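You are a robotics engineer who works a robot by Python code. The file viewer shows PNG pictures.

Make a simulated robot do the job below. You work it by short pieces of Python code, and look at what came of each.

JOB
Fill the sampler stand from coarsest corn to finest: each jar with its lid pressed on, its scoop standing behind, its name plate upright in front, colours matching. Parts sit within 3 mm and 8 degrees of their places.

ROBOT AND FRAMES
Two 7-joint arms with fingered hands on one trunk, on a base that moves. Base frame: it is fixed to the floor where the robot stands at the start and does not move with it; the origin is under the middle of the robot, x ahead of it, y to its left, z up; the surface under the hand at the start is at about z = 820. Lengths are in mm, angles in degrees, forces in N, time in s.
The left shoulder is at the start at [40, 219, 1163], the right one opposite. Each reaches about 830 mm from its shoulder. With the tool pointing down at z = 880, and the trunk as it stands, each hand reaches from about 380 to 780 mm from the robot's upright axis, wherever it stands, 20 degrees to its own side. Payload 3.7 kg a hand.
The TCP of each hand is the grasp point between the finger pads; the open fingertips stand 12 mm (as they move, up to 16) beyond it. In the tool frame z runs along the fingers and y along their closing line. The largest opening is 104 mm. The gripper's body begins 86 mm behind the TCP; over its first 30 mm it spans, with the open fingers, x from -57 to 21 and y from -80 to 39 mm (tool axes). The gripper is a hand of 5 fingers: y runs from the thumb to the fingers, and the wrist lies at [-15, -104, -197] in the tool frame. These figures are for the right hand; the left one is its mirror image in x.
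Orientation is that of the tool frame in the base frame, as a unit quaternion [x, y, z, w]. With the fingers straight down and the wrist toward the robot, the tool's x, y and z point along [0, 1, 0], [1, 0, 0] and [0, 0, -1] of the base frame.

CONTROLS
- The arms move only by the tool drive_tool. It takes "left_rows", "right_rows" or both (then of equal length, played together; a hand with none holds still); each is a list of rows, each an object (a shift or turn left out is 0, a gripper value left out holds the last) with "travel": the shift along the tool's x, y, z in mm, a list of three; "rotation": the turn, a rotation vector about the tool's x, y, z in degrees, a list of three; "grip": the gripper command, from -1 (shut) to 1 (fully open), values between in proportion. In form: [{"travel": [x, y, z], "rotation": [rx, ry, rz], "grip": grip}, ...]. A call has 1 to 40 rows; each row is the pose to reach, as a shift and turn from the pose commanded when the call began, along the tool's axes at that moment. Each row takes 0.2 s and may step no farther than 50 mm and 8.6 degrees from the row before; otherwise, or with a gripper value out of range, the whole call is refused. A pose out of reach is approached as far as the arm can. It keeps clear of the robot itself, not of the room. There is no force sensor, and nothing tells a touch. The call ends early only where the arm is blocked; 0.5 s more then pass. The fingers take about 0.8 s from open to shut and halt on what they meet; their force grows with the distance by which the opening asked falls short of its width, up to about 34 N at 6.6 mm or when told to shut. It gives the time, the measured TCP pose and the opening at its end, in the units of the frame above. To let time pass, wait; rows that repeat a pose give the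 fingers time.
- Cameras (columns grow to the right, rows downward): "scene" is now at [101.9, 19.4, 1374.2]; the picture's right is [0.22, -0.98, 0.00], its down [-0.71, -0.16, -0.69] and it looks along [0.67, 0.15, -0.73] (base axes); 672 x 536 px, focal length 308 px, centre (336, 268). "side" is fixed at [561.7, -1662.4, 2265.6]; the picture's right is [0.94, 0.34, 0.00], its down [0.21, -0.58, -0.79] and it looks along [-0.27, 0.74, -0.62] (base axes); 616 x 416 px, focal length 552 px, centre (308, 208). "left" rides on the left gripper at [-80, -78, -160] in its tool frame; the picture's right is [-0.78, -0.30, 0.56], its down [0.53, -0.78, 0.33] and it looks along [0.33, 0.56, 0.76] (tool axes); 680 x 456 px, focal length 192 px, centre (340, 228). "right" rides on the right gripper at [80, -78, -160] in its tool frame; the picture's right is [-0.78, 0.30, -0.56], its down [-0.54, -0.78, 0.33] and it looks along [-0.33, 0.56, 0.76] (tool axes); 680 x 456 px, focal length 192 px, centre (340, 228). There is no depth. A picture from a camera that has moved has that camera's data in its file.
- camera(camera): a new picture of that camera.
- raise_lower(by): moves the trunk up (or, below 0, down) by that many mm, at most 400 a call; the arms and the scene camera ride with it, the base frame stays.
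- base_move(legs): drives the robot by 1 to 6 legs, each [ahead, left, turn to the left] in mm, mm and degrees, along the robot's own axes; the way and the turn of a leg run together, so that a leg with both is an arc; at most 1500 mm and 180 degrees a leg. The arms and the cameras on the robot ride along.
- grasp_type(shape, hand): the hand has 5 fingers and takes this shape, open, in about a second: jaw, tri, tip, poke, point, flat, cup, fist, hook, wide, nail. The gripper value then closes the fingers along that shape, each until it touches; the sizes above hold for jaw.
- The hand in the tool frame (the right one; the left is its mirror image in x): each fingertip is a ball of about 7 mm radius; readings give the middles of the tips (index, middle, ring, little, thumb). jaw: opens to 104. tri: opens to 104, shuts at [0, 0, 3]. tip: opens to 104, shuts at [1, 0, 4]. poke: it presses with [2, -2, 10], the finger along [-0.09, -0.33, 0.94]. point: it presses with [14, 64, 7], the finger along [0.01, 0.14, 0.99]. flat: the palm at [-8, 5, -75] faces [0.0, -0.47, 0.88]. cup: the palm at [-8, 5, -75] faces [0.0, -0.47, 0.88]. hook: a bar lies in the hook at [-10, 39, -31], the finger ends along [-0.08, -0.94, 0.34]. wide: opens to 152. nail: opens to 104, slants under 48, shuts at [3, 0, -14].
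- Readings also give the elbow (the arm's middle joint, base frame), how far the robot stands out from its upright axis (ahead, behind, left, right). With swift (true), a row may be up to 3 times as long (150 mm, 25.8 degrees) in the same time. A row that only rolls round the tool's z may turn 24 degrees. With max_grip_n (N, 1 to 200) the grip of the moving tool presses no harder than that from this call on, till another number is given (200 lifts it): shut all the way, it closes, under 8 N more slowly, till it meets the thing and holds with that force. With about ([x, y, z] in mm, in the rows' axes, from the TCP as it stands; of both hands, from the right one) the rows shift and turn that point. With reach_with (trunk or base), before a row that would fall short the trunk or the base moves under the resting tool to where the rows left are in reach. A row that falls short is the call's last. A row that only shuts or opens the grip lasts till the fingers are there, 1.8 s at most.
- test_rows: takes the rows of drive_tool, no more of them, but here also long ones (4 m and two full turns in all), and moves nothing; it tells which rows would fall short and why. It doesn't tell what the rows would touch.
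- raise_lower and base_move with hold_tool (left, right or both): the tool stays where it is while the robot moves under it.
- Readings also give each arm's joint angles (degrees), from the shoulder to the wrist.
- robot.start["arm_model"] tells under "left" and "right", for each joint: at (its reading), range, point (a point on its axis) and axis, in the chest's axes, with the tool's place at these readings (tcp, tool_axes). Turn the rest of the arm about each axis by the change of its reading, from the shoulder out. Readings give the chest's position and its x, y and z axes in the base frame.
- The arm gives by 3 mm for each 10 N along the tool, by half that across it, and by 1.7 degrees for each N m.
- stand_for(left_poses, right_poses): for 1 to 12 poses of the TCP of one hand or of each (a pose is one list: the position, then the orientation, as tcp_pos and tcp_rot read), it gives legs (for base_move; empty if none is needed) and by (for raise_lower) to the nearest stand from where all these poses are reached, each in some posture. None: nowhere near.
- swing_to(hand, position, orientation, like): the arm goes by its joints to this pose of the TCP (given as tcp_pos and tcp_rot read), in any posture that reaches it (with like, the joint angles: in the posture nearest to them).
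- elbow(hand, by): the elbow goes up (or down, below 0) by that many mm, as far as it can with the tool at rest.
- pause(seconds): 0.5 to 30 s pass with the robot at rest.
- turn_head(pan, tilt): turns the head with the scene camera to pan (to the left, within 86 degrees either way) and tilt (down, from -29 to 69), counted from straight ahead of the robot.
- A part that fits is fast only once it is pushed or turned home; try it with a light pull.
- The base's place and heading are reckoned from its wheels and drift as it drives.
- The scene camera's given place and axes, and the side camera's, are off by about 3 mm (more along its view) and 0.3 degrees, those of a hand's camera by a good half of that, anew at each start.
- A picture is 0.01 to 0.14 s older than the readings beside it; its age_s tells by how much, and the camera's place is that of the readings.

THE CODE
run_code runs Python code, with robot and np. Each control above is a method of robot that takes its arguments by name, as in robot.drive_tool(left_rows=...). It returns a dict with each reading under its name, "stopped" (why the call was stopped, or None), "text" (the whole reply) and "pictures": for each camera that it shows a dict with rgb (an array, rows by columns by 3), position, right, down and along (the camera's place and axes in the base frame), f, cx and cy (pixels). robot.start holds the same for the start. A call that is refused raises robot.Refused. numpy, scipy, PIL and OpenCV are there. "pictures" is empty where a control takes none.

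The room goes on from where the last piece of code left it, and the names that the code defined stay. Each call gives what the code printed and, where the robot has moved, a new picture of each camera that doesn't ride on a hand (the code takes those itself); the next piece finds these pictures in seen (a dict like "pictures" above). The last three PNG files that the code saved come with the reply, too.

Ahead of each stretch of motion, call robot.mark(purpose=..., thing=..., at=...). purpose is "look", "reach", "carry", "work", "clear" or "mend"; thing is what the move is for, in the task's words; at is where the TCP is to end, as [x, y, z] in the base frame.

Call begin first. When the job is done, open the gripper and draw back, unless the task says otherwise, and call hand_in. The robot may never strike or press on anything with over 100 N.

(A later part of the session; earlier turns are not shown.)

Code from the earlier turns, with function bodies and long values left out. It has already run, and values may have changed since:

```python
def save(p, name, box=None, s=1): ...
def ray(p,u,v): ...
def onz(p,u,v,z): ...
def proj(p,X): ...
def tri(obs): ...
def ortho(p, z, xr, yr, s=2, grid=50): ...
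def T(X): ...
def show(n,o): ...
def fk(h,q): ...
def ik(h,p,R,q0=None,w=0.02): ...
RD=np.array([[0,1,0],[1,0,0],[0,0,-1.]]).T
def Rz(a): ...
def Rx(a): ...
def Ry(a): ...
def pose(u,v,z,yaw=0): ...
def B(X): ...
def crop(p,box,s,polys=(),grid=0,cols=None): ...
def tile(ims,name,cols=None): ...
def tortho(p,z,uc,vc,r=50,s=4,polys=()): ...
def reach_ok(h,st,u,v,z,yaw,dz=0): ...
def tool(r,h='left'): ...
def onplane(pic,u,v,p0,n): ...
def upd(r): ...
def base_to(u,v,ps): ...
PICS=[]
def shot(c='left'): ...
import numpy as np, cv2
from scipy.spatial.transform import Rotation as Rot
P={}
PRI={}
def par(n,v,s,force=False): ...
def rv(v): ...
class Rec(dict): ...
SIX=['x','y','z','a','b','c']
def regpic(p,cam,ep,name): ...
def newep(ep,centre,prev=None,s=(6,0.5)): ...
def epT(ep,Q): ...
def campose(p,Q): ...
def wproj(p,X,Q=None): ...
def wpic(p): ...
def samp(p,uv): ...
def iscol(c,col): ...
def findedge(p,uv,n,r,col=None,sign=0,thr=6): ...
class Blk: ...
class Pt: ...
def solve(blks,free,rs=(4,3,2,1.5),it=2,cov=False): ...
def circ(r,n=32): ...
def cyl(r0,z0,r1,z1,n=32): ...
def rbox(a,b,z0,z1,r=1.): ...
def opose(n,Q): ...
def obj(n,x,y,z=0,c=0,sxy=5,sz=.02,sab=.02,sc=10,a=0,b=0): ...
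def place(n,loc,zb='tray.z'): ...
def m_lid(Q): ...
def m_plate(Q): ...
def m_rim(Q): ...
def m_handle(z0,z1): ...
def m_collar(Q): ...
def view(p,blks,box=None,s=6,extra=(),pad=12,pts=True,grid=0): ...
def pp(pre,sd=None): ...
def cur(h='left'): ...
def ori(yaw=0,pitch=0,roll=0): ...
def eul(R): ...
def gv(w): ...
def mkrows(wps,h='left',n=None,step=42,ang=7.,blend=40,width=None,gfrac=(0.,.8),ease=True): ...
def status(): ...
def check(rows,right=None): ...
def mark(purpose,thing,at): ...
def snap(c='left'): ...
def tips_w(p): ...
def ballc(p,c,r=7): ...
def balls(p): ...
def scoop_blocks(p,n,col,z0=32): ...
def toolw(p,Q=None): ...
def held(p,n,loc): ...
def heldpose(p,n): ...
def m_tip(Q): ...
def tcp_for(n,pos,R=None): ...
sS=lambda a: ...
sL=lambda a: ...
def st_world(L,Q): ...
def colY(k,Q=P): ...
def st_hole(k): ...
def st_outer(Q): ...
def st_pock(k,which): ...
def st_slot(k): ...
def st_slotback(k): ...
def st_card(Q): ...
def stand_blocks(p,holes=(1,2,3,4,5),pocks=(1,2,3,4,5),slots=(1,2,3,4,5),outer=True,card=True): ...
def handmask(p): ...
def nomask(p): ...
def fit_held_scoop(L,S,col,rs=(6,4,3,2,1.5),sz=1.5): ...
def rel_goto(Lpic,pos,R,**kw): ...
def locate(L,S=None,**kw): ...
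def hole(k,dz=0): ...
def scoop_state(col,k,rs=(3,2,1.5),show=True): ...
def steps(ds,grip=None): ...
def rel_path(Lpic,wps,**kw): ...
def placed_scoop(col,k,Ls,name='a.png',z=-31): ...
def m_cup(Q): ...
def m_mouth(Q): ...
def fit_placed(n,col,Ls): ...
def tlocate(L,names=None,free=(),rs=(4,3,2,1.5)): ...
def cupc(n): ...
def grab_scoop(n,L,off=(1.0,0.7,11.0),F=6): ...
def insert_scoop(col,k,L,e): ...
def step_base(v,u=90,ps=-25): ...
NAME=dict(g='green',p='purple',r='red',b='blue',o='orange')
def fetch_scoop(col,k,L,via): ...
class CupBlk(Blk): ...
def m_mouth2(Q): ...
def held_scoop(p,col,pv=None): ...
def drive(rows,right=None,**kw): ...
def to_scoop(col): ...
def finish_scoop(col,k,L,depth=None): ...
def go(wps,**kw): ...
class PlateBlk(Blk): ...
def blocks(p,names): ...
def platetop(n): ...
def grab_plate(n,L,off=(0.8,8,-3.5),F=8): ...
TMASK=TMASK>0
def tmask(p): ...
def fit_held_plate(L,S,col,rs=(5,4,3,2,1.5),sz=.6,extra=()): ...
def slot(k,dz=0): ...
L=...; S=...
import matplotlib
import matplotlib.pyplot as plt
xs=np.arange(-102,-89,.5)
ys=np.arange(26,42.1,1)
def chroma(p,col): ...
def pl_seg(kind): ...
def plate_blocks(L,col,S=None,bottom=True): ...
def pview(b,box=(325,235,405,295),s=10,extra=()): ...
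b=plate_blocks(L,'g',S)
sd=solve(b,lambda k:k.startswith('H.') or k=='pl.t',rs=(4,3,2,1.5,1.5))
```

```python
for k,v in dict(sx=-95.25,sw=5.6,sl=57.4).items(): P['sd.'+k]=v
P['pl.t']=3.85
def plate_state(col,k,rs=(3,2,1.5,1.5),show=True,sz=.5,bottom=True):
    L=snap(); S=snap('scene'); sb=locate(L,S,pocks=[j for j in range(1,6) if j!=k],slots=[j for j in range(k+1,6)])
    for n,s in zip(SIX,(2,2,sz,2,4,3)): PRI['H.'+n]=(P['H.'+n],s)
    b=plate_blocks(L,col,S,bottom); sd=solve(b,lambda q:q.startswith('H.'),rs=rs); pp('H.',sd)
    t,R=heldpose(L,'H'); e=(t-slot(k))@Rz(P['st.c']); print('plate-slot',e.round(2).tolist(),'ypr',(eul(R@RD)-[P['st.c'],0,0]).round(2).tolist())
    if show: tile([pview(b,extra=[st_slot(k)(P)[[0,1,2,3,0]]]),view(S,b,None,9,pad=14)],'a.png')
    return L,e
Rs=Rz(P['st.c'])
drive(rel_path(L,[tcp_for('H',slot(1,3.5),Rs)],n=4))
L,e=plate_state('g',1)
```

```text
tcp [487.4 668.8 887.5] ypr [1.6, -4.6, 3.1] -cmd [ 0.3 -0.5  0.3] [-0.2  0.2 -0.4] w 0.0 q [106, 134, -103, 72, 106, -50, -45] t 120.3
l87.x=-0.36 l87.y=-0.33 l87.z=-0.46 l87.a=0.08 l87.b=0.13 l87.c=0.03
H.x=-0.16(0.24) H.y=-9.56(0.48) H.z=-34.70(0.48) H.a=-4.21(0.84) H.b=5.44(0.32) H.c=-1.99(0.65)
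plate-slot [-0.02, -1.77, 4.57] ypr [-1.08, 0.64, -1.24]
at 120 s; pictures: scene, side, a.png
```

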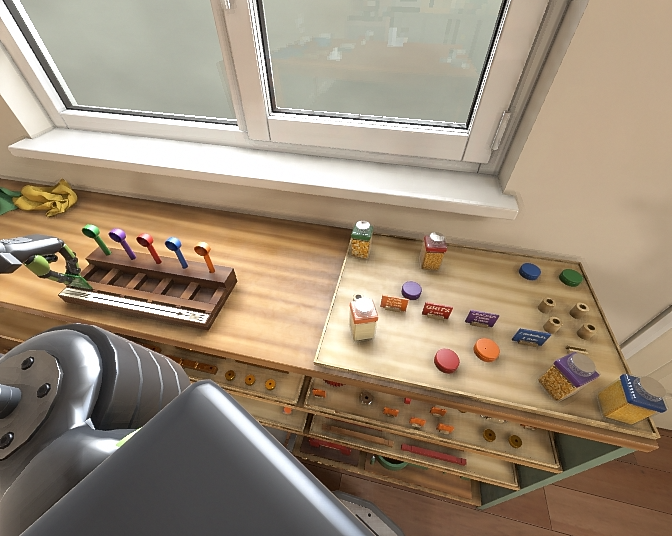

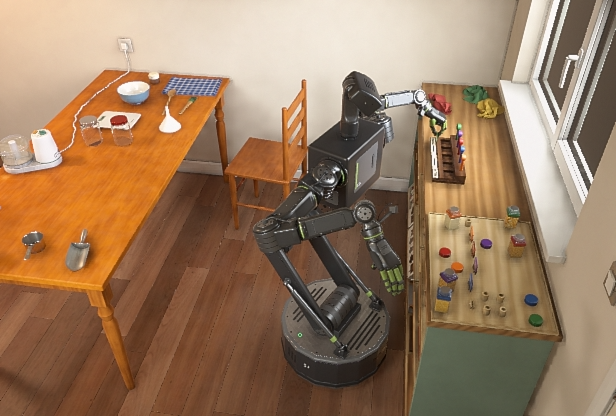

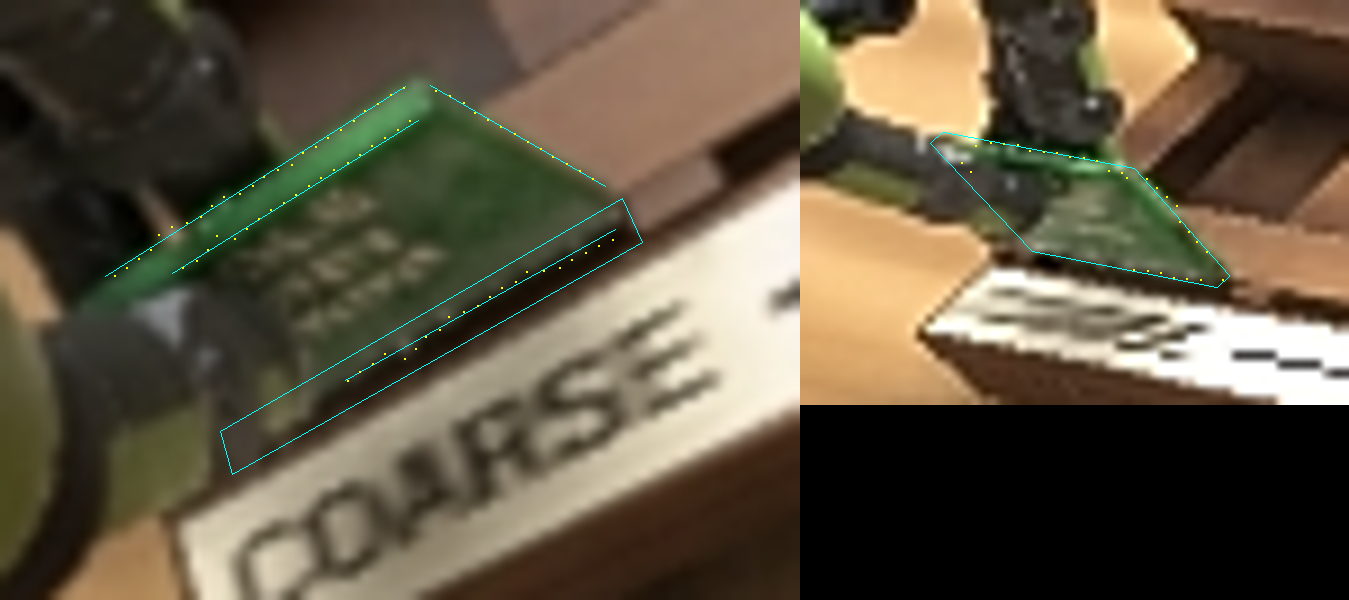

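```python
for k,v in zip(SIX,(0.05,-9.15,-34.6,-3.6,4.9,-1.45)): P['H.'+k]=v
def plate_pose(k,dv,cz,roll,du=0):
    """right lower corner dv from its seat, cz over the deck"""
    Rs=Rz(P['st.c']); R=Rs@Rx(roll); c=slot(k)+Rs@[du,-P['pl.w']/2+dv,cz]
    return tcp_for('H',c+R@[0,P['pl.w']/2,0],R)
def corner(L,k):
    t,R=heldpose(L,'H'); w=P['pl.w']/2; Rs=Rz(P['st.c'])
    r=(t+R@[0,-w,0]-slot(k))@Rs+[0,w,0]; l=(t+R@[0,w,0]-slot(k))@Rs-[0,w,0]; print('right corner',r.round(2).tolist(),'left corner',l.round(2).tolist()); return r,l
def plate_look(col,k,fit=False,show=True,bottom=True):
    if fit: L,e=plate_state(col,k,show=show,bottom=bottom)
    else:
        L=snap(); S=snap('scene'); locate(L,S,pocks=[j for j in range(1,6) if j!=k],slots=[j for j in range(k+1,6)])
        b=plate_blocks(L,col,S,bottom); [x.meas(1.5) for x in b]
        print('edge offsets px',[round(float(np.mean(x.res(P))*x.sig),2) if len(x.i) else None for x in b[:4]])
        if show: tile([pview(b,extra=[st_slot(k)(P)[[0,1,2,3,0]]]),view(S,b,None,9,pad=14)],'a.png')
    return (L,)+corner(L,k)
drive(rel_path(L,[plate_pose(1,1.5,1.8,5)],n=2,ease=False))
L,rc,lc=plate_look('g',1)
```

```text
tcp [485.9 668.7 888.3] ypr [2.0, -4.7, 9.1] -cmd [-1.   0.2  1.1] [ 0.2  0.2 -0.3] w 0.0 q [103, 136, -104, 78, 100, -44, -41] t 121.0
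l89.x=-1.12 l89.y=0.83 l89.z=-1.01 l89.a=-0.02 l89.b=0.11 l89.c=0.02
edge offsets px [0.07, 0.18, 0.18, -0.17]
right corner [-0.44, 1.45, 1.28] left corner [-0.39, 1.21, 6.42]
at 121 s; pictures: scene, side, a.png
```

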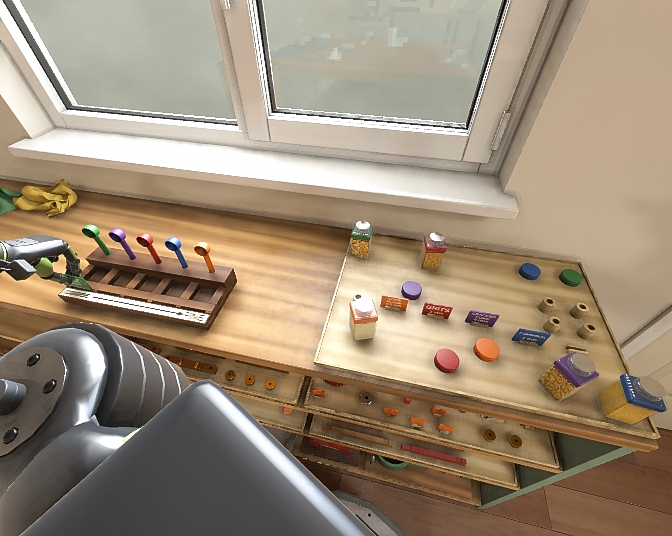

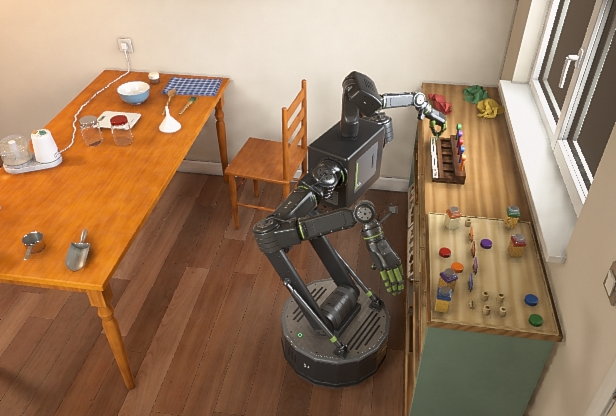

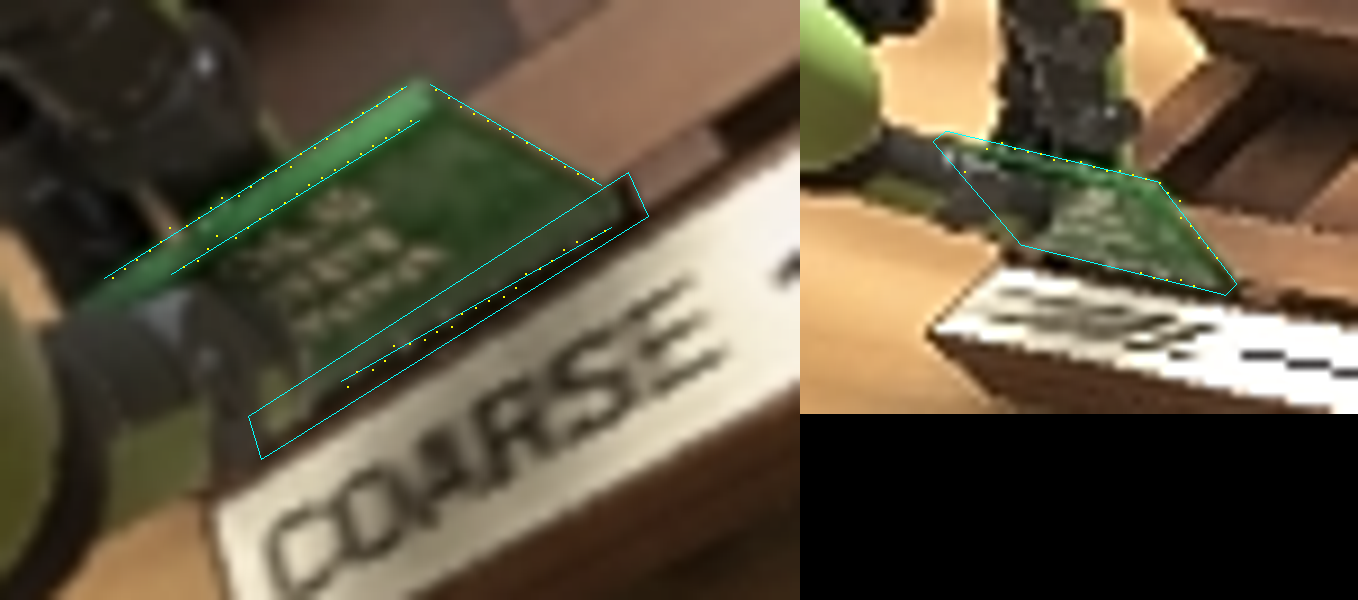

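```python
def rel_rows(Lpic,poses):
    tw,Rw=toolw(Lpic)
    return [dict(travel=[float(x) for x in Rw.T@(p-tw)],rotation=[float(x) for x in np.degrees(Rot.from_matrix(Rw.T@R).as_rotvec())]) for p,R in poses]
drive(rel_rows(L,[plate_pose(1,1.5,0.3,5),plate_pose(1,1.2,-2,5),plate_pose(1,-.7,-3,5)]))
L,rc,lc=plate_look('g',1,bottom=False)
```

```text
tcp [486.9 666.3 883.3] ypr [2.0, -4.6, 9.1] -cmd [-0.3 -0.3  0.5] [ 0.4  0.4 -0.3] w 0.0 q [104, 136, -105, 78, 100, -43, -41] t 121.9
l91.x=0.18 l91.y=-0.40 l91.z=-0.55 l91.a=0.09 l91.b=0.19 l91.c=0.03
edge offsets px [0.14, 0.09, 0.27, 0.14]
right corner [-0.21, 0.04, -4.05] left corner [-0.14, -0.2, 1.09]
at 122 s; pictures: scene, side, a.png
```

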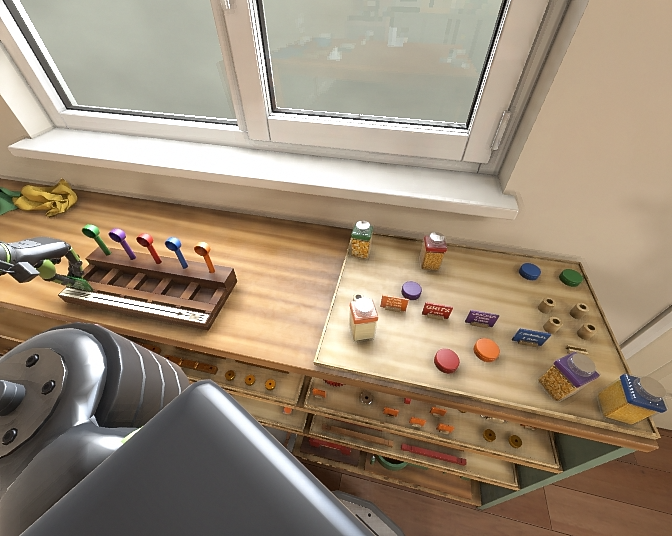

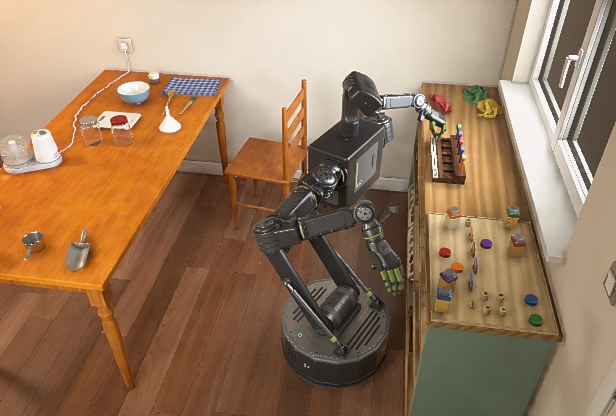

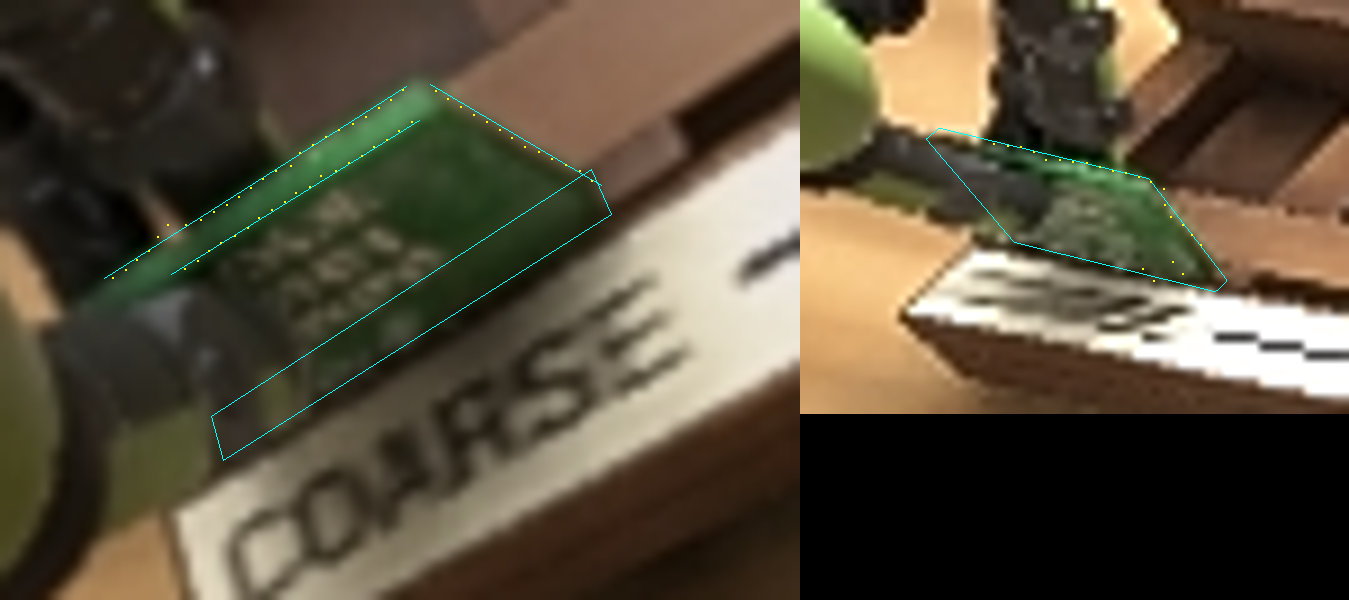

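```python
drive(rel_rows(L,[plate_pose(1,-.6,-4,3),plate_pose(1,-.6,-4.5,1),plate_pose(1,-.3,-6.5,0),plate_pose(1,0,-9,0)]))
L,rc,lc=plate_look('g',1,bottom=False)
```

```text
tcp [485.8 669.1 875.5] ypr [2.6, -5.1, 3.7] -cmd [-1.5 -0.7  0.8] [0.3 0.1 0. ] w 0.0 q [107, 134, -105, 72, 106, -48, -46] t 123.0
l93.x=-0.14 l93.y=-0.30 l93.z=-1.14 l93.a=0.02 l93.b=0.09 l93.c=-0.01
edge offsets px [0.22, -0.24, 0.6, 0.35]
right corner [0.24, -0.77, -8.67] left corner [0.05, -0.77, -8.83]
at 123 s; pictures: scene, side, a.png
```

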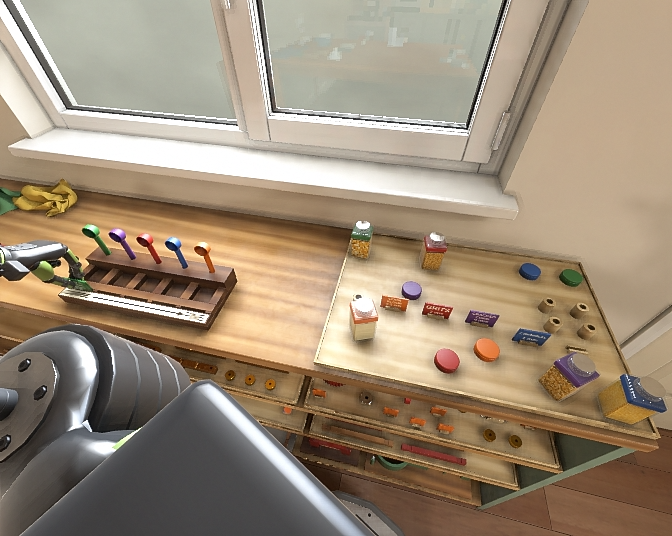

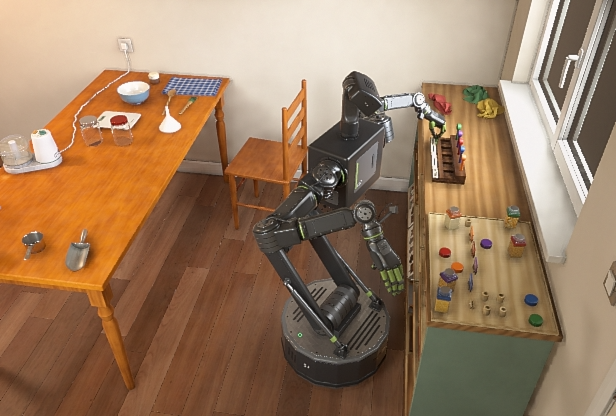

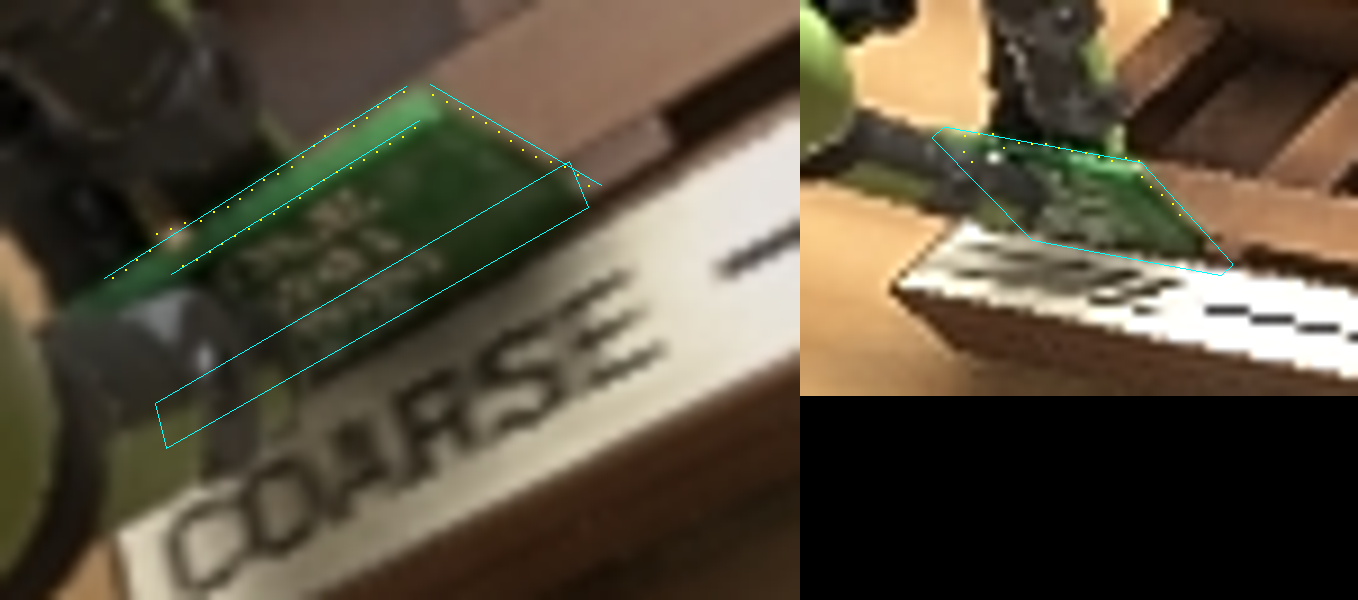

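```python
drive(steps([[0,.6,-2]]))
mark('clear','green name plate',cur()[0]+[0,0,40]); drive([dict(grip=gv(20))])
def placed_plate(col,k,depth=12):
    L=snap(); S=snap('scene'); locate(L,S,pocks=[j for j in range(1,6) if j!=k],slots=[j for j in range(k+1,6)])
    n='P'+col; s=slot(k); obj(n,s[0],s[1],P['sd.z2']-depth,c=P['st.c'],sxy=.5,sz=4,sab=2,sc=1)
    Lm=tmask(L); Lc=chroma(L,col); Lm.pop('mask'); Lc.pop('mask')
    def rb(Q): return np.array([[Q['pl.t']/2,-Q['pl.w']/2,Q['pl.h']-2],[Q['pl.t']/2,-Q['pl.w']/2,17]])
    b=[Blk(Lm,place(n,pl_seg('tb'),None),'segs',thr=10,sig=.5),Blk(Lm,place(n,pl_seg('tf'),None),'segs',sign=-1,thr=10,sig=.6),Blk(Lc,place(n,rb,None),'segs',sign=-1,thr=4,sig=.5),Blk(S,place(n,lambda Q:rbox(Q['pl.t'],Q['pl.w'],14,Q['pl.h'],.5),None),'hull',col=col,sig=1.)]
    sd=solve(b,lambda q:q.startswith(n+'.'),rs=(3,2,1.5,1.5)); pp(n+'.',sd); print('depth',round(P['sd.z2']-P[n+'.z'],1))
    tile([pview(b,extra=[st_slot(k)(P)[[0,1,2,3,0]]]),view(S,b,None,9,pad=14)],'b.png'); return L
L=placed_plate('g',1)
```

```text
tcp [487.4 669.3 875. ] ypr [2.6, -5.1, 3.7] -cmd [ 0.  -1.1  2.3] [0.3 0.1 0. ] w 0.0 q [108, 134, -106, 71, 106, -48, -46] t 123.5
tcp [487.5 669.3 875.2] ypr [2.6, -5.1, 3.7] -cmd [ 0.1 -1.1  2.5] [0.3 0.1 0. ] w 17.6 q [108, 134, -106, 71, 106, -48, -46] t 125.0
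l95.x=0.44 l95.y=-1.29 l95.z=-1.90 l95.a=0.06 l95.b=0.20 l95.c=0.00
Pg.x=490.16(0.45) Pg.y=662.33(0.42) Pg.z=841.77(1.32) Pg.a=0.78(0.88) Pg.b=-0.69(1.21) Pg.c=-0.67(0.61)
depth 8.3
at 125 s; pictures: scene, side, b.png
```

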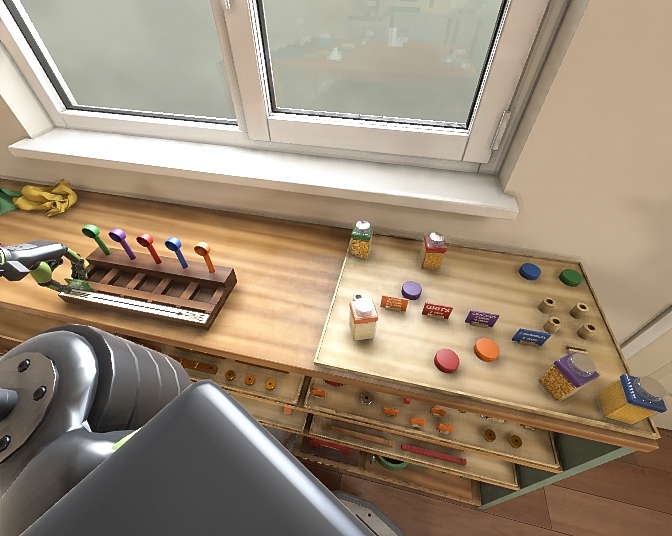

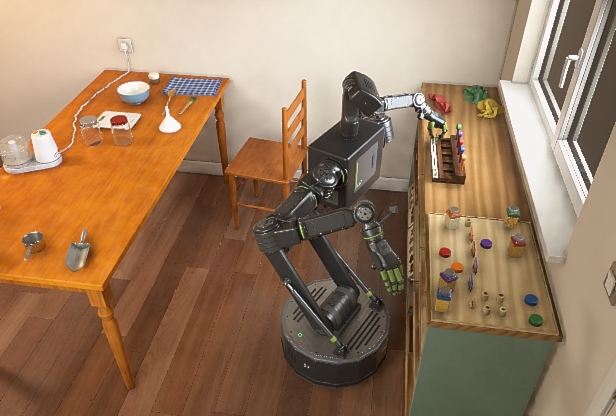

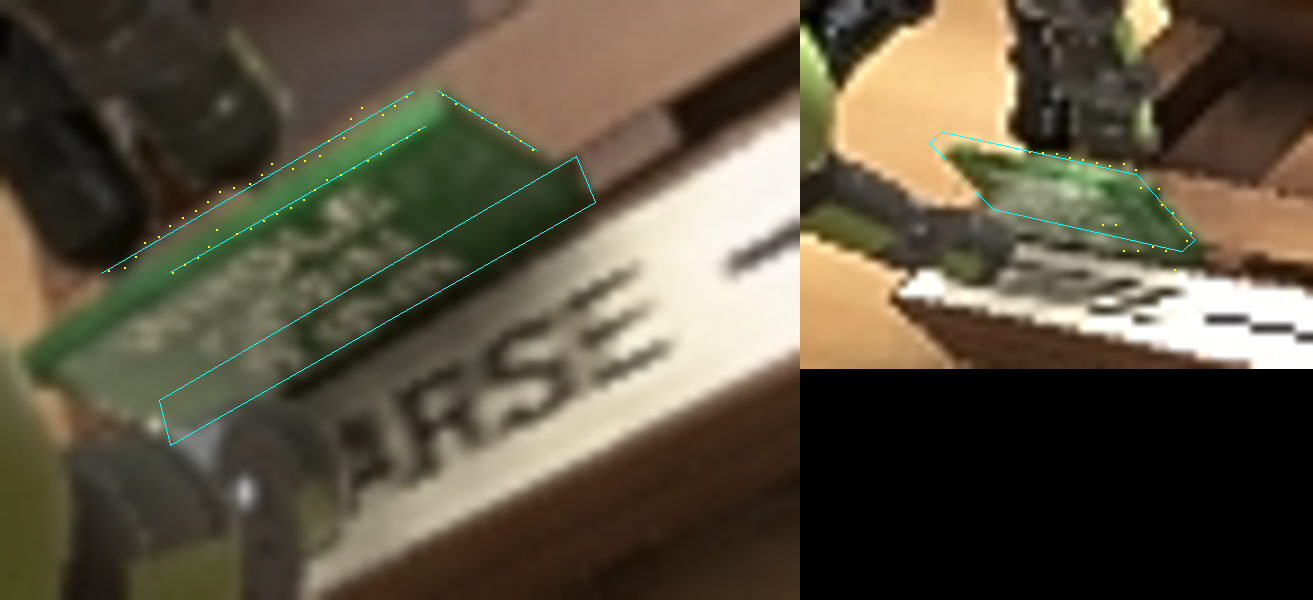

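```python
def to_plate(col):
    t=platetop('P'+col)+[.8,8,0]; mark('reach',NAME[col]+' name plate',t+[0,0,-3.5])
    p,R=cur(); w=[(p+[0,0,40],None)]
    if p[1]>480: w.append(([495,440,985],ori(0)))
    else: w[0]=(p+[0,0,105],ori(0))
    w+=[([600,290,1000],ori(0)),([612,max(t[1]+50,-120),985],None),([t[0],t[1],898],None)]
    if not go(w,blend=45): return
    L=snap(); tlocate(L); return L
def fetch_plate(col,L):
    res=grab_plate('P'+col,L)
    if not res: return
    k='gprbo'.index(col)+1; mark('carry',NAME[col]+' name plate',slot(k,25)+[0,8,0])
    drive(mkrows([(cur()[0]+[0,0,35],None)],n=4))
    L=snap(); tlocate(L)
    P['H.x']=0;P['H.y']-=1;P['H.a']=-2;P['H.b']=4.5
    for n,s in zip(SIX,(3,2,.6,2,6,4)): PRI['H.'+n]=(P['H.'+n],s)
    b=plate_blocks(L,col); b=[b[0],b[2],b[3]]; b[0]=Blk(chroma(L,col),b[0].fn,'segs',sign=-1,thr=4,sig=.6)
    sd=solve(b,lambda q:q.startswith('H.'),rs=(4,3,2,1.5)); pp('H.',sd); b[0].p=tmask(L)
    tile([view(q,[],(325,235,405,295),5,balls(q)) for q in res]+[pview(b,s=7)],'c.png'); return L
L=to_plate('p')
if L is not None: L=fetch_plate('p',L)
```

```text
tcp [ 608.4 -191.3  897.4] ypr [0.0, 0.1, 0.1] -cmd [-0.6  0.8 -3.1] [0.4 0.1 0. ] w 17.6 q [75, 16, -83, 90, 38, -96, 94] t 131.2
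l97.x=1.47 l97.y=0.73 l97.z=-1.08 l97.a=0.04 l97.b=-0.13 l97.c=-0.06
tool [ 606.8 -193.2  897.6] [-0.  -0.2  0.1]
tcp [ 609.  -192.   860.7] ypr [0.0, 0.1, 0.1] -cmd [-2.3  0.4 -3.3] [ 0.6 -0.   0. ] w 17.6 q [72, 16, -86, 87, 36, -92, 96] t 132.4
l98.x=1.85 l98.y=0.98 l98.z=0.13 l98.a=0.12 l98.b=-0.28 l98.c=0.08
tool [ 609.  -193.   861.1] [ 0.1 -0.2  0.2]
err [ 0.1 -0.3 -0. ]
tcp [ 609.  -191.9  860.8] ypr [0.0, 0.1, 0.1] -cmd [-2.3  0.5 -3.2] [ 0.6 -0.   0. ] w 0.0 q [72, 16, -86, 87, 36, -92, 96] t 133.5
[[-10.7, 5.4, 5.2], [9.1, 8.1, 4.1], [24.4, -7.4, -55.7], [36.0, -7.7, -62.0], [-0.1, -7.8, 4.0]]
l99.x=1.80 l99.y=0.98 l99.z=0.11 l99.a=0.12 l99.b=-0.27 l99.c=0.09
tool [ 609.  -192.8  861.3] [ 0.1 -0.2  0.2]
H.x=-0.71 H.y=-8.53 H.z=-35.14 H.a=0.00 H.b=0.00 H.c=0.00
tcp [ 610.2 -191.8  896. ] ypr [-0.0, 0.6, -0.0] -cmd [-1.2  0.2 -3. ] [ 0.4  0.5 -0.1] w 0.0 q [75, 17, -83, 89, 39, -96, 94] t 134.8
l100.x=-0.22 l100.y=0.45 l100.z=-1.60 l100.a=0.06 l100.b=-0.24 l100.c=-0.04
tool [ 608.1 -192.6  896.4] [0.  0.4 0.1]
H.x=-0.84(0.27) H.y=-7.12(0.50) H.z=-35.11(0.60) H.a=0.14(0.88) H.b=3.23(0.36) H.c=-6.44(0.63)
at 135 s; pictures: scene, side, c.png
```

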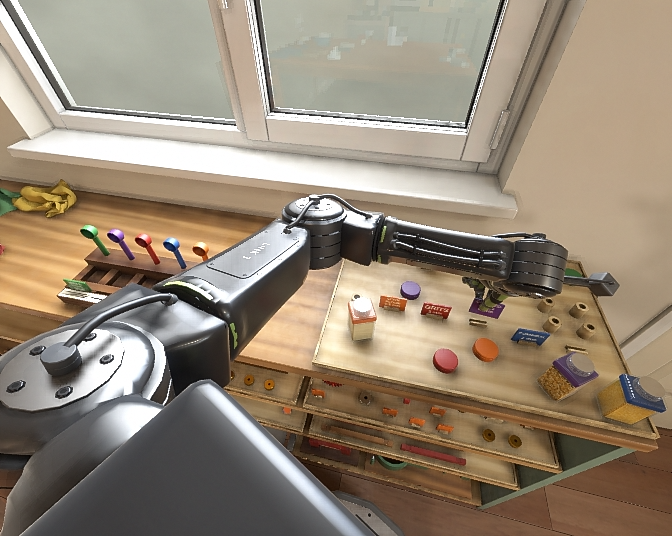

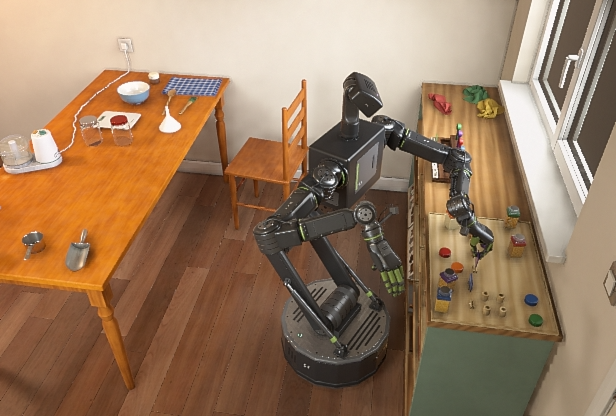

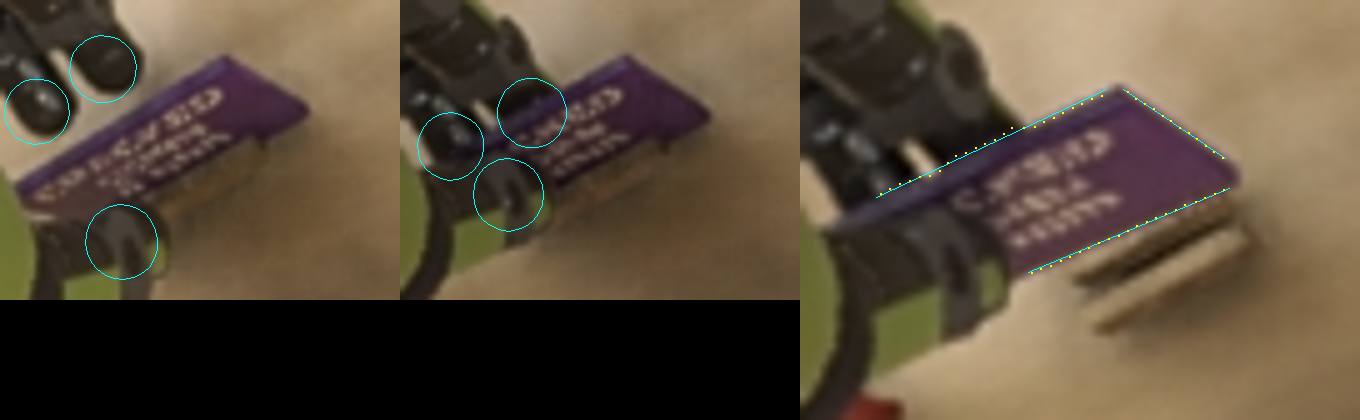

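```python
def carry_plate(col,L):
    k='gprbo'.index(col)+1; pos,R=plate_pose(k,1.5,20,5); p=toolw(L)[0]
    w=[([p[0],p[1]+20,975],toolw(L)[1]),([612,255 if k<4 else 235,1000],R)]
    w.append(([497,min(440,pos[1]-25),995 if k<5 else 1000],R)); w.append((pos,R))
    rows=rel_path(L,w,step=46,blend=55); t=robot.test_rows(left_rows=rows)['text']
    if not t.startswith('every'): print(t); return
    drive(rows); L,e=plate_state(col,k,rs=(4,3,2,1.5,1.5)); corner(L,k); return L
L=carry_plate('p',L)
```

```text
tcp [489.5 600.5 907.2] ypr [7.0, -3.4, 5.0] -cmd [-2.   0.6  3.8] [0.3 0.1 0. ] w 0.0 q [88, 138, -103, 96, 96, -34, -16] t 140.6
l101.x=-0.02 l101.y=-0.69 l101.z=-2.06 l101.a=0.04 l101.b=0.12 l101.c=-0.06
H.x=-0.81(0.23) H.y=-7.09(0.46) H.z=-35.13(0.48) H.a=1.01(0.84) H.b=4.21(0.28) H.c=-4.54(0.58)
plate-slot [1.89, 1.01, 21.21] ypr [1.86, 0.96, 5.5]
right corner [2.77, 1.16, 18.52] left corner [1.0, 0.87, 23.9]
at 141 s; pictures: scene, side, a.png
```

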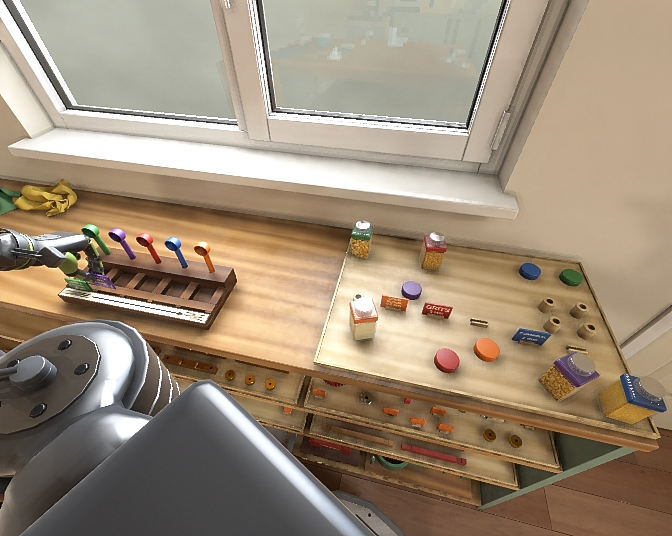

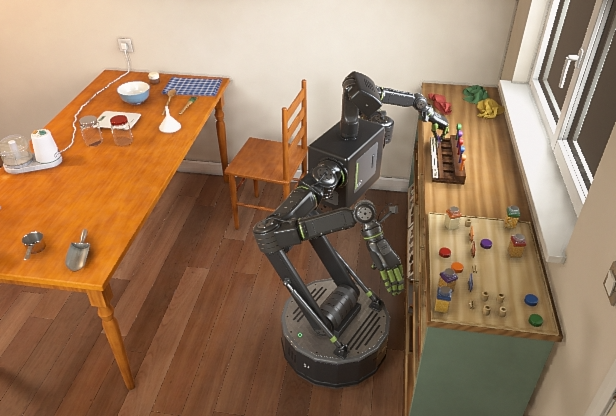

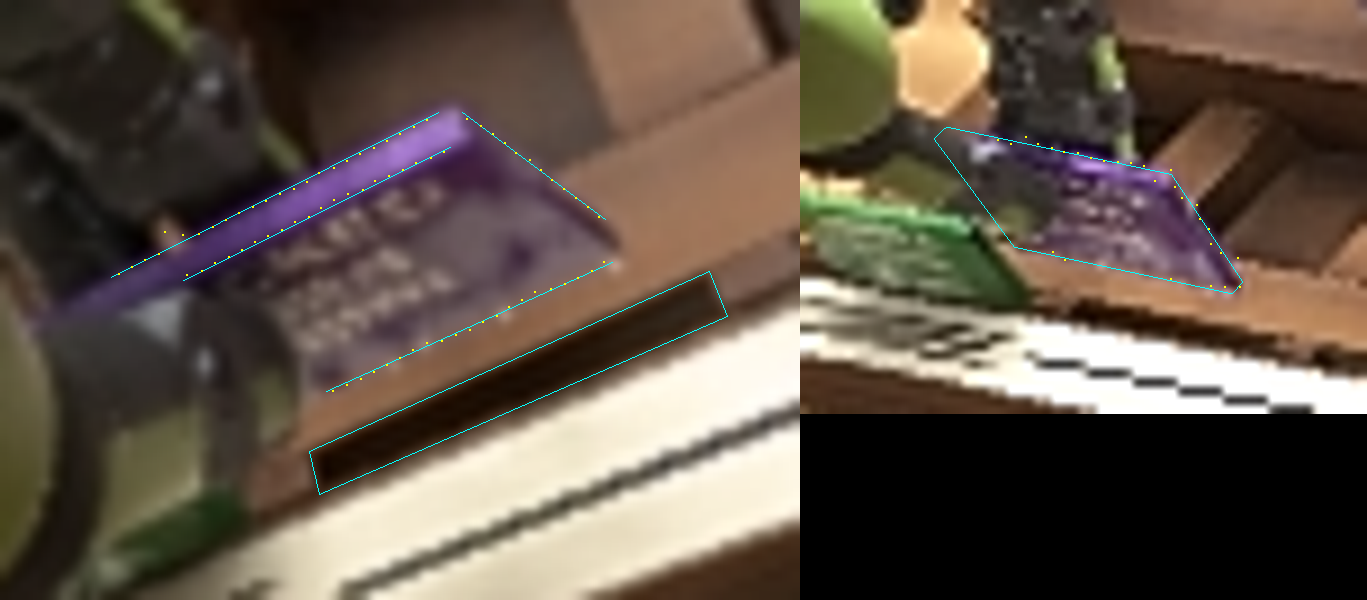

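```python
def edge_off(L,col):
    b=plate_blocks(L,col,None,False); [x.meas(2.5) for x in b]
    return np.array([float(np.median(x.res(P))*x.sig) if len(x.i) else 9 for x in b])
def insert_plate(col,L,depth=7.5,start=0):
    k='gprbo'.index(col)+1
    if start<=0:
        drive(rel_path(L,[plate_pose(k,1.5,2.2,5)],n=4))
        L,rc,lc=plate_look(col,k,show=False)
        if abs(rc[0])>1.6 or abs(rc[1]-1.5)>2:
            drive(rel_rows(L,[plate_pose(k,1.5,1.8,5)])); L,rc,lc=plate_look(col,k,show=False)
    if start<=1:
        drive(rel_rows(L,[plate_pose(k,1.5,0.8,5),plate_pose(k,1.3,-1.5,5),plate_pose(k,-.5,-3,5)]))
        L,rc,lc=plate_look(col,k,bottom=False)
        if rc[2]>-1.5 or np.abs(edge_off(L,col)).max()>.8: print('NOT IN'); return L,False
    drive(rel_rows(L,[plate_pose(k,-.5,-4,3),plate_pose(k,-.5,-4.5,1),plate_pose(k,-.2,-6,0),plate_pose(k,0.2,-depth,0)]))
    L,rc,lc=plate_look(col,k,bottom=False)
    if max(rc[2],lc[2])>-5.5 or np.abs(edge_off(L,col)).max()>1.1: print('NOT DOWN'); return L,False
    mark('clear',NAME[col]+' name plate',cur()[0]+[0,0,40]); drive([dict(grip=gv(20))])
    return placed_plate(col,k,depth=9.5),True
L,ok=insert_plate('p',L,depth=7)
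```

```text
tcp [489.5 600.6 887.9] ypr [5.0, -4.2, 4.3] -cmd [0.2 0.1 1.1] [ 0.3  0.2 -0.1] w 0.0 q [91, 138, -106, 94, 99, -34, -22] t 141.7
l103.x=-0.59 l103.y=0.38 l103.z=-1.40 l103.a=0.04 l103.b=0.05 l103.c=0.04
edge offsets px [0.72, -0.58, 0.97, -1.66]
right corner [0.09, 1.52, 0.95] left corner [0.13, 1.31, 5.77]
tcp [489.1 598.3 883.9] ypr [5.2, -4.2, 4.4] -cmd [-0.  -0.2  1. ] [0.3 0.2 0. ] w 0.0 q [91, 138, -107, 94, 98, -33, -22] t 142.7
l105.x=-0.98 l105.y=-0.81 l105.z=-1.23 l105.a=0.11 l105.b=0.03 l105.c=-0.01
edge offsets px [0.58, -0.51, 1.17, 0.26]
right corner [-0.36, -0.33, -2.57] left corner [-0.42, -0.54, 2.26]
NOT IN
at 143 s; pictures: scene, side, a.png
```

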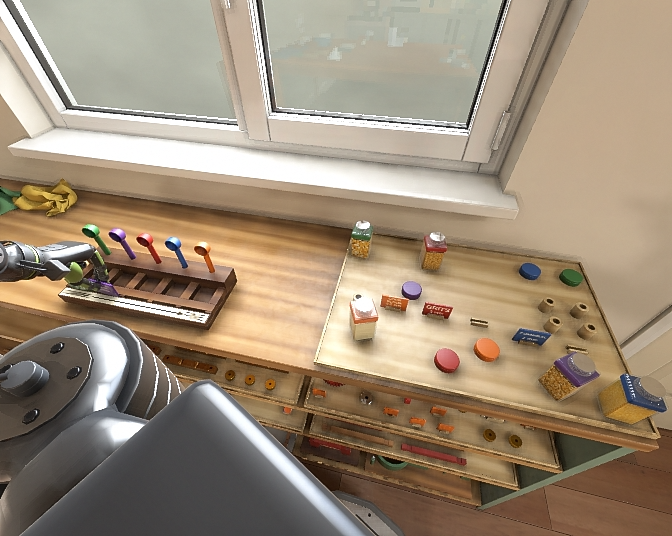

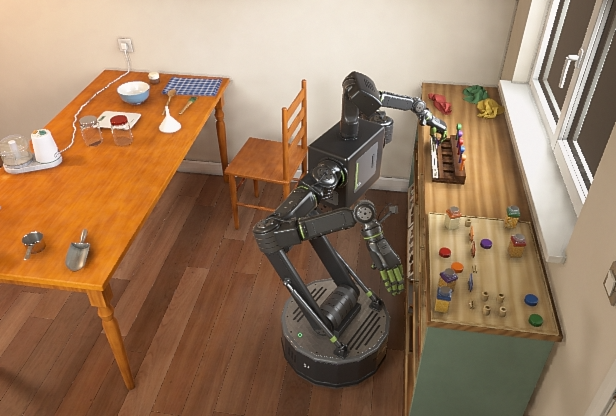

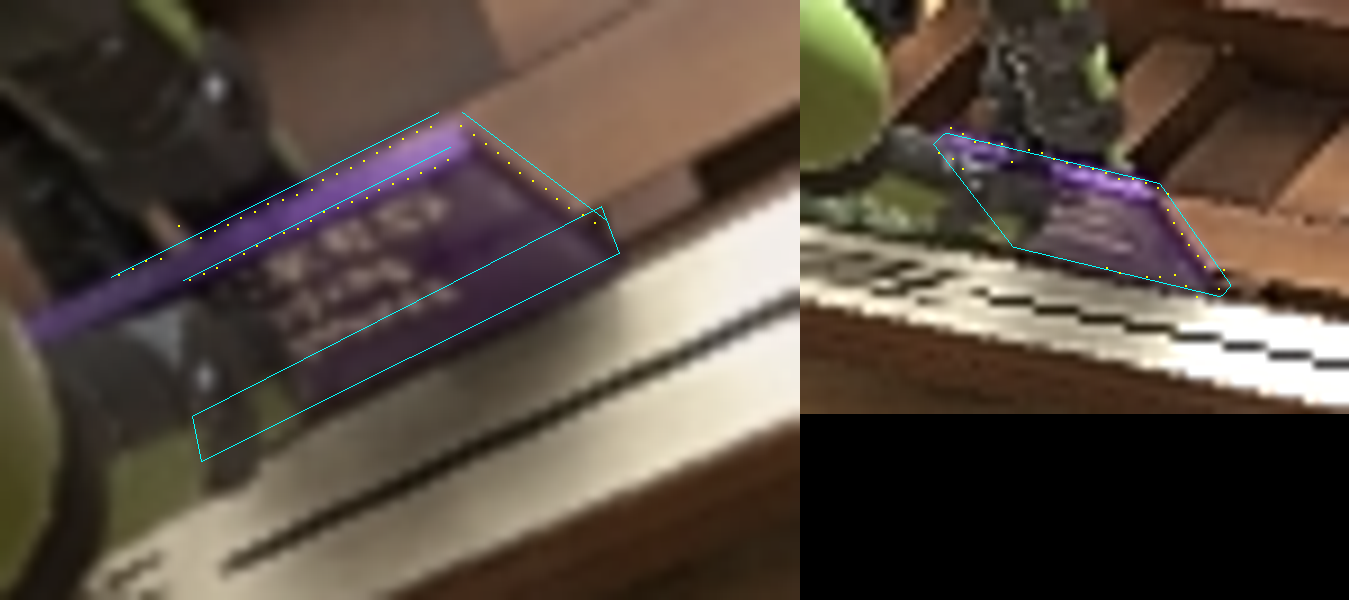

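```python
H0={k:P['H.'+k] for k in SIX}
ims=[]
for Lx,Sx,bot in ((PICS[103],PICS[104],True),(PICS[105],PICS[106],False)):
    for n,s in zip(SIX,(2,1,.5,1.5,3,3)): P['H.'+n]=H0[n]; PRI['H.'+n]=(H0[n],s)
    b=plate_blocks(Lx,'p',None,bot); sd=solve(b,lambda q:q.startswith('H.'),rs=(3,2,1.5,1.5)); pp('H.',sd); corner(Lx,2); print(Lx['tips'][[0,1,4]].tolist())
    ims.append(pview(b,extra=[st_slot(2)(P)[[0,1,2,3,0]]],s=9))
tile(ims,'a.png'); tile([crop(q,(345,245,400,285),9) for q in (PICS[101],PICS[103],PICS[105])],'b.png')
```

```text
H.x=-2.99(0.25) H.y=-7.31(0.42) H.z=-35.20(0.49) H.a=0.41(0.76) H.b=6.88(0.32) H.c=-6.33(0.60)
right corner [-2.95, 1.12, 1.13] left corner [-1.13, 0.95, 5.08]
[[-9.9, 5.2, 3.8], [9.1, 8.1, 4.1], [0.3, -7.6, 2.2]]
H.x=-1.75(1.02) H.y=-6.54(0.60) H.z=-35.15(0.49) H.a=0.71(0.85) H.b=5.12(1.56) H.c=-5.99(0.71)
right corner [-2.05, 0.14, -2.43] left corner [-0.68, -0.06, 2.02]
[[-9.9, 5.2, 3.8], [9.7, 7.1, 3.2], [0.8, -7.8, 2.6]]
at 143 s; pictures: a.png, b.png
```

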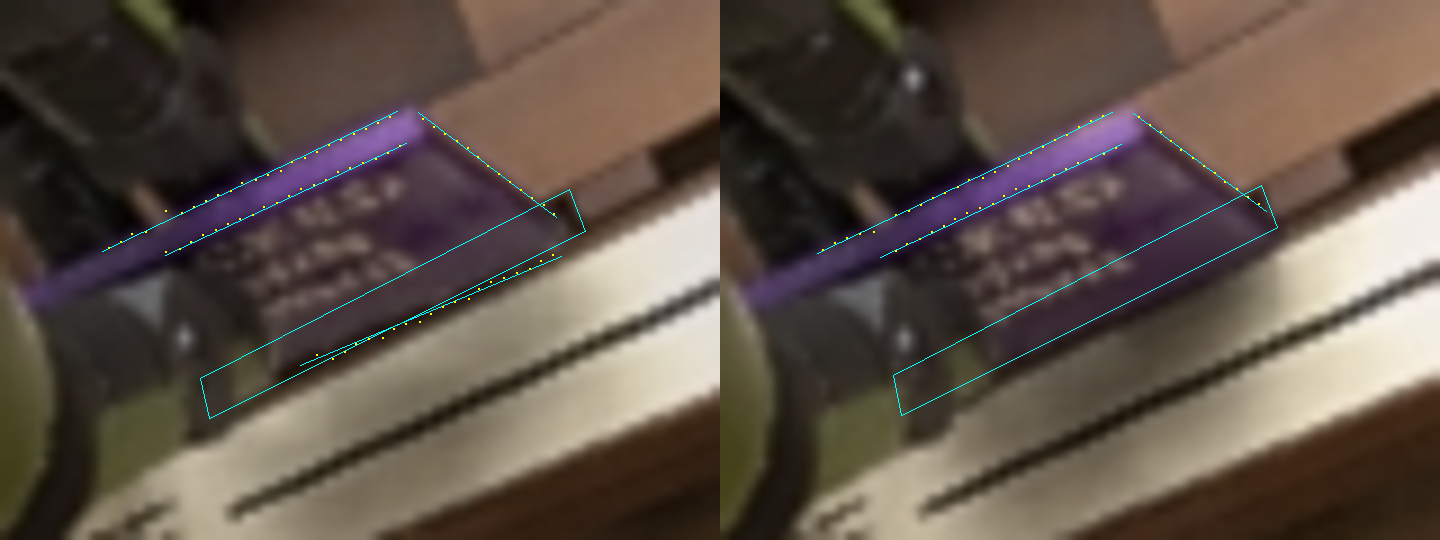

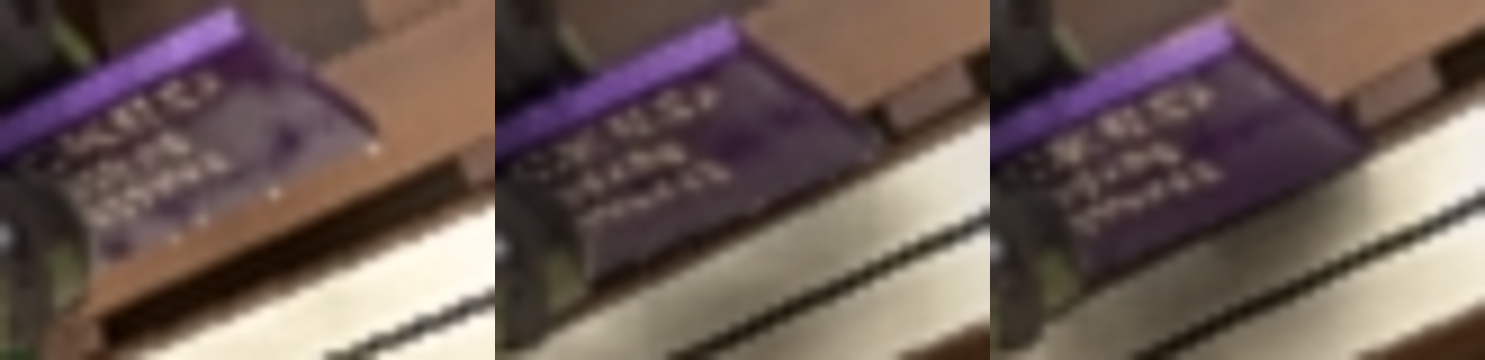

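```python
for n,s in zip(SIX,(.3,1,.3,1.5,3,3)): P['H.'+n]=H0[n]; PRI['H.'+n]=(H0[n],s)
b=plate_blocks(L,'p',None,False); sd=solve(b,lambda q:q.startswith('H.'),rs=(3,2,1.5,1.5)); pp('H.',sd); corner(L,2)
L,ok=insert_plate('p',L,depth=7,start=2)
```

```text
H.x=-0.88(0.29) H.y=-6.19(0.42) H.z=-35.15(0.30) H.a=1.04(0.75) H.b=3.85(0.53) H.c=-5.86(0.65)
right corner [-1.14, 0.56, -2.57] left corner [0.08, 0.34, 2.33]
tcp [490.3 601.9 881. ] ypr [6.7, -4.0, -0.5] -cmd [0.5 0.6 5.5] [0.3 0.1 0. ] w 0.0 q [95, 137, -107, 89, 104, -37, -25] t 143.7
l107.x=0.70 l107.y=-0.63 l107.z=-1.25 l107.a=-0.03 l107.b=0.05 l107.c=0.09
edge offsets px [-0.67, 1.12, 0.7, -0.27]
right corner [1.53, 0.21, -3.62] left corner [1.32, 0.21, -3.53]
NOT DOWN
at 144 s; pictures: scene, side, a.png
```

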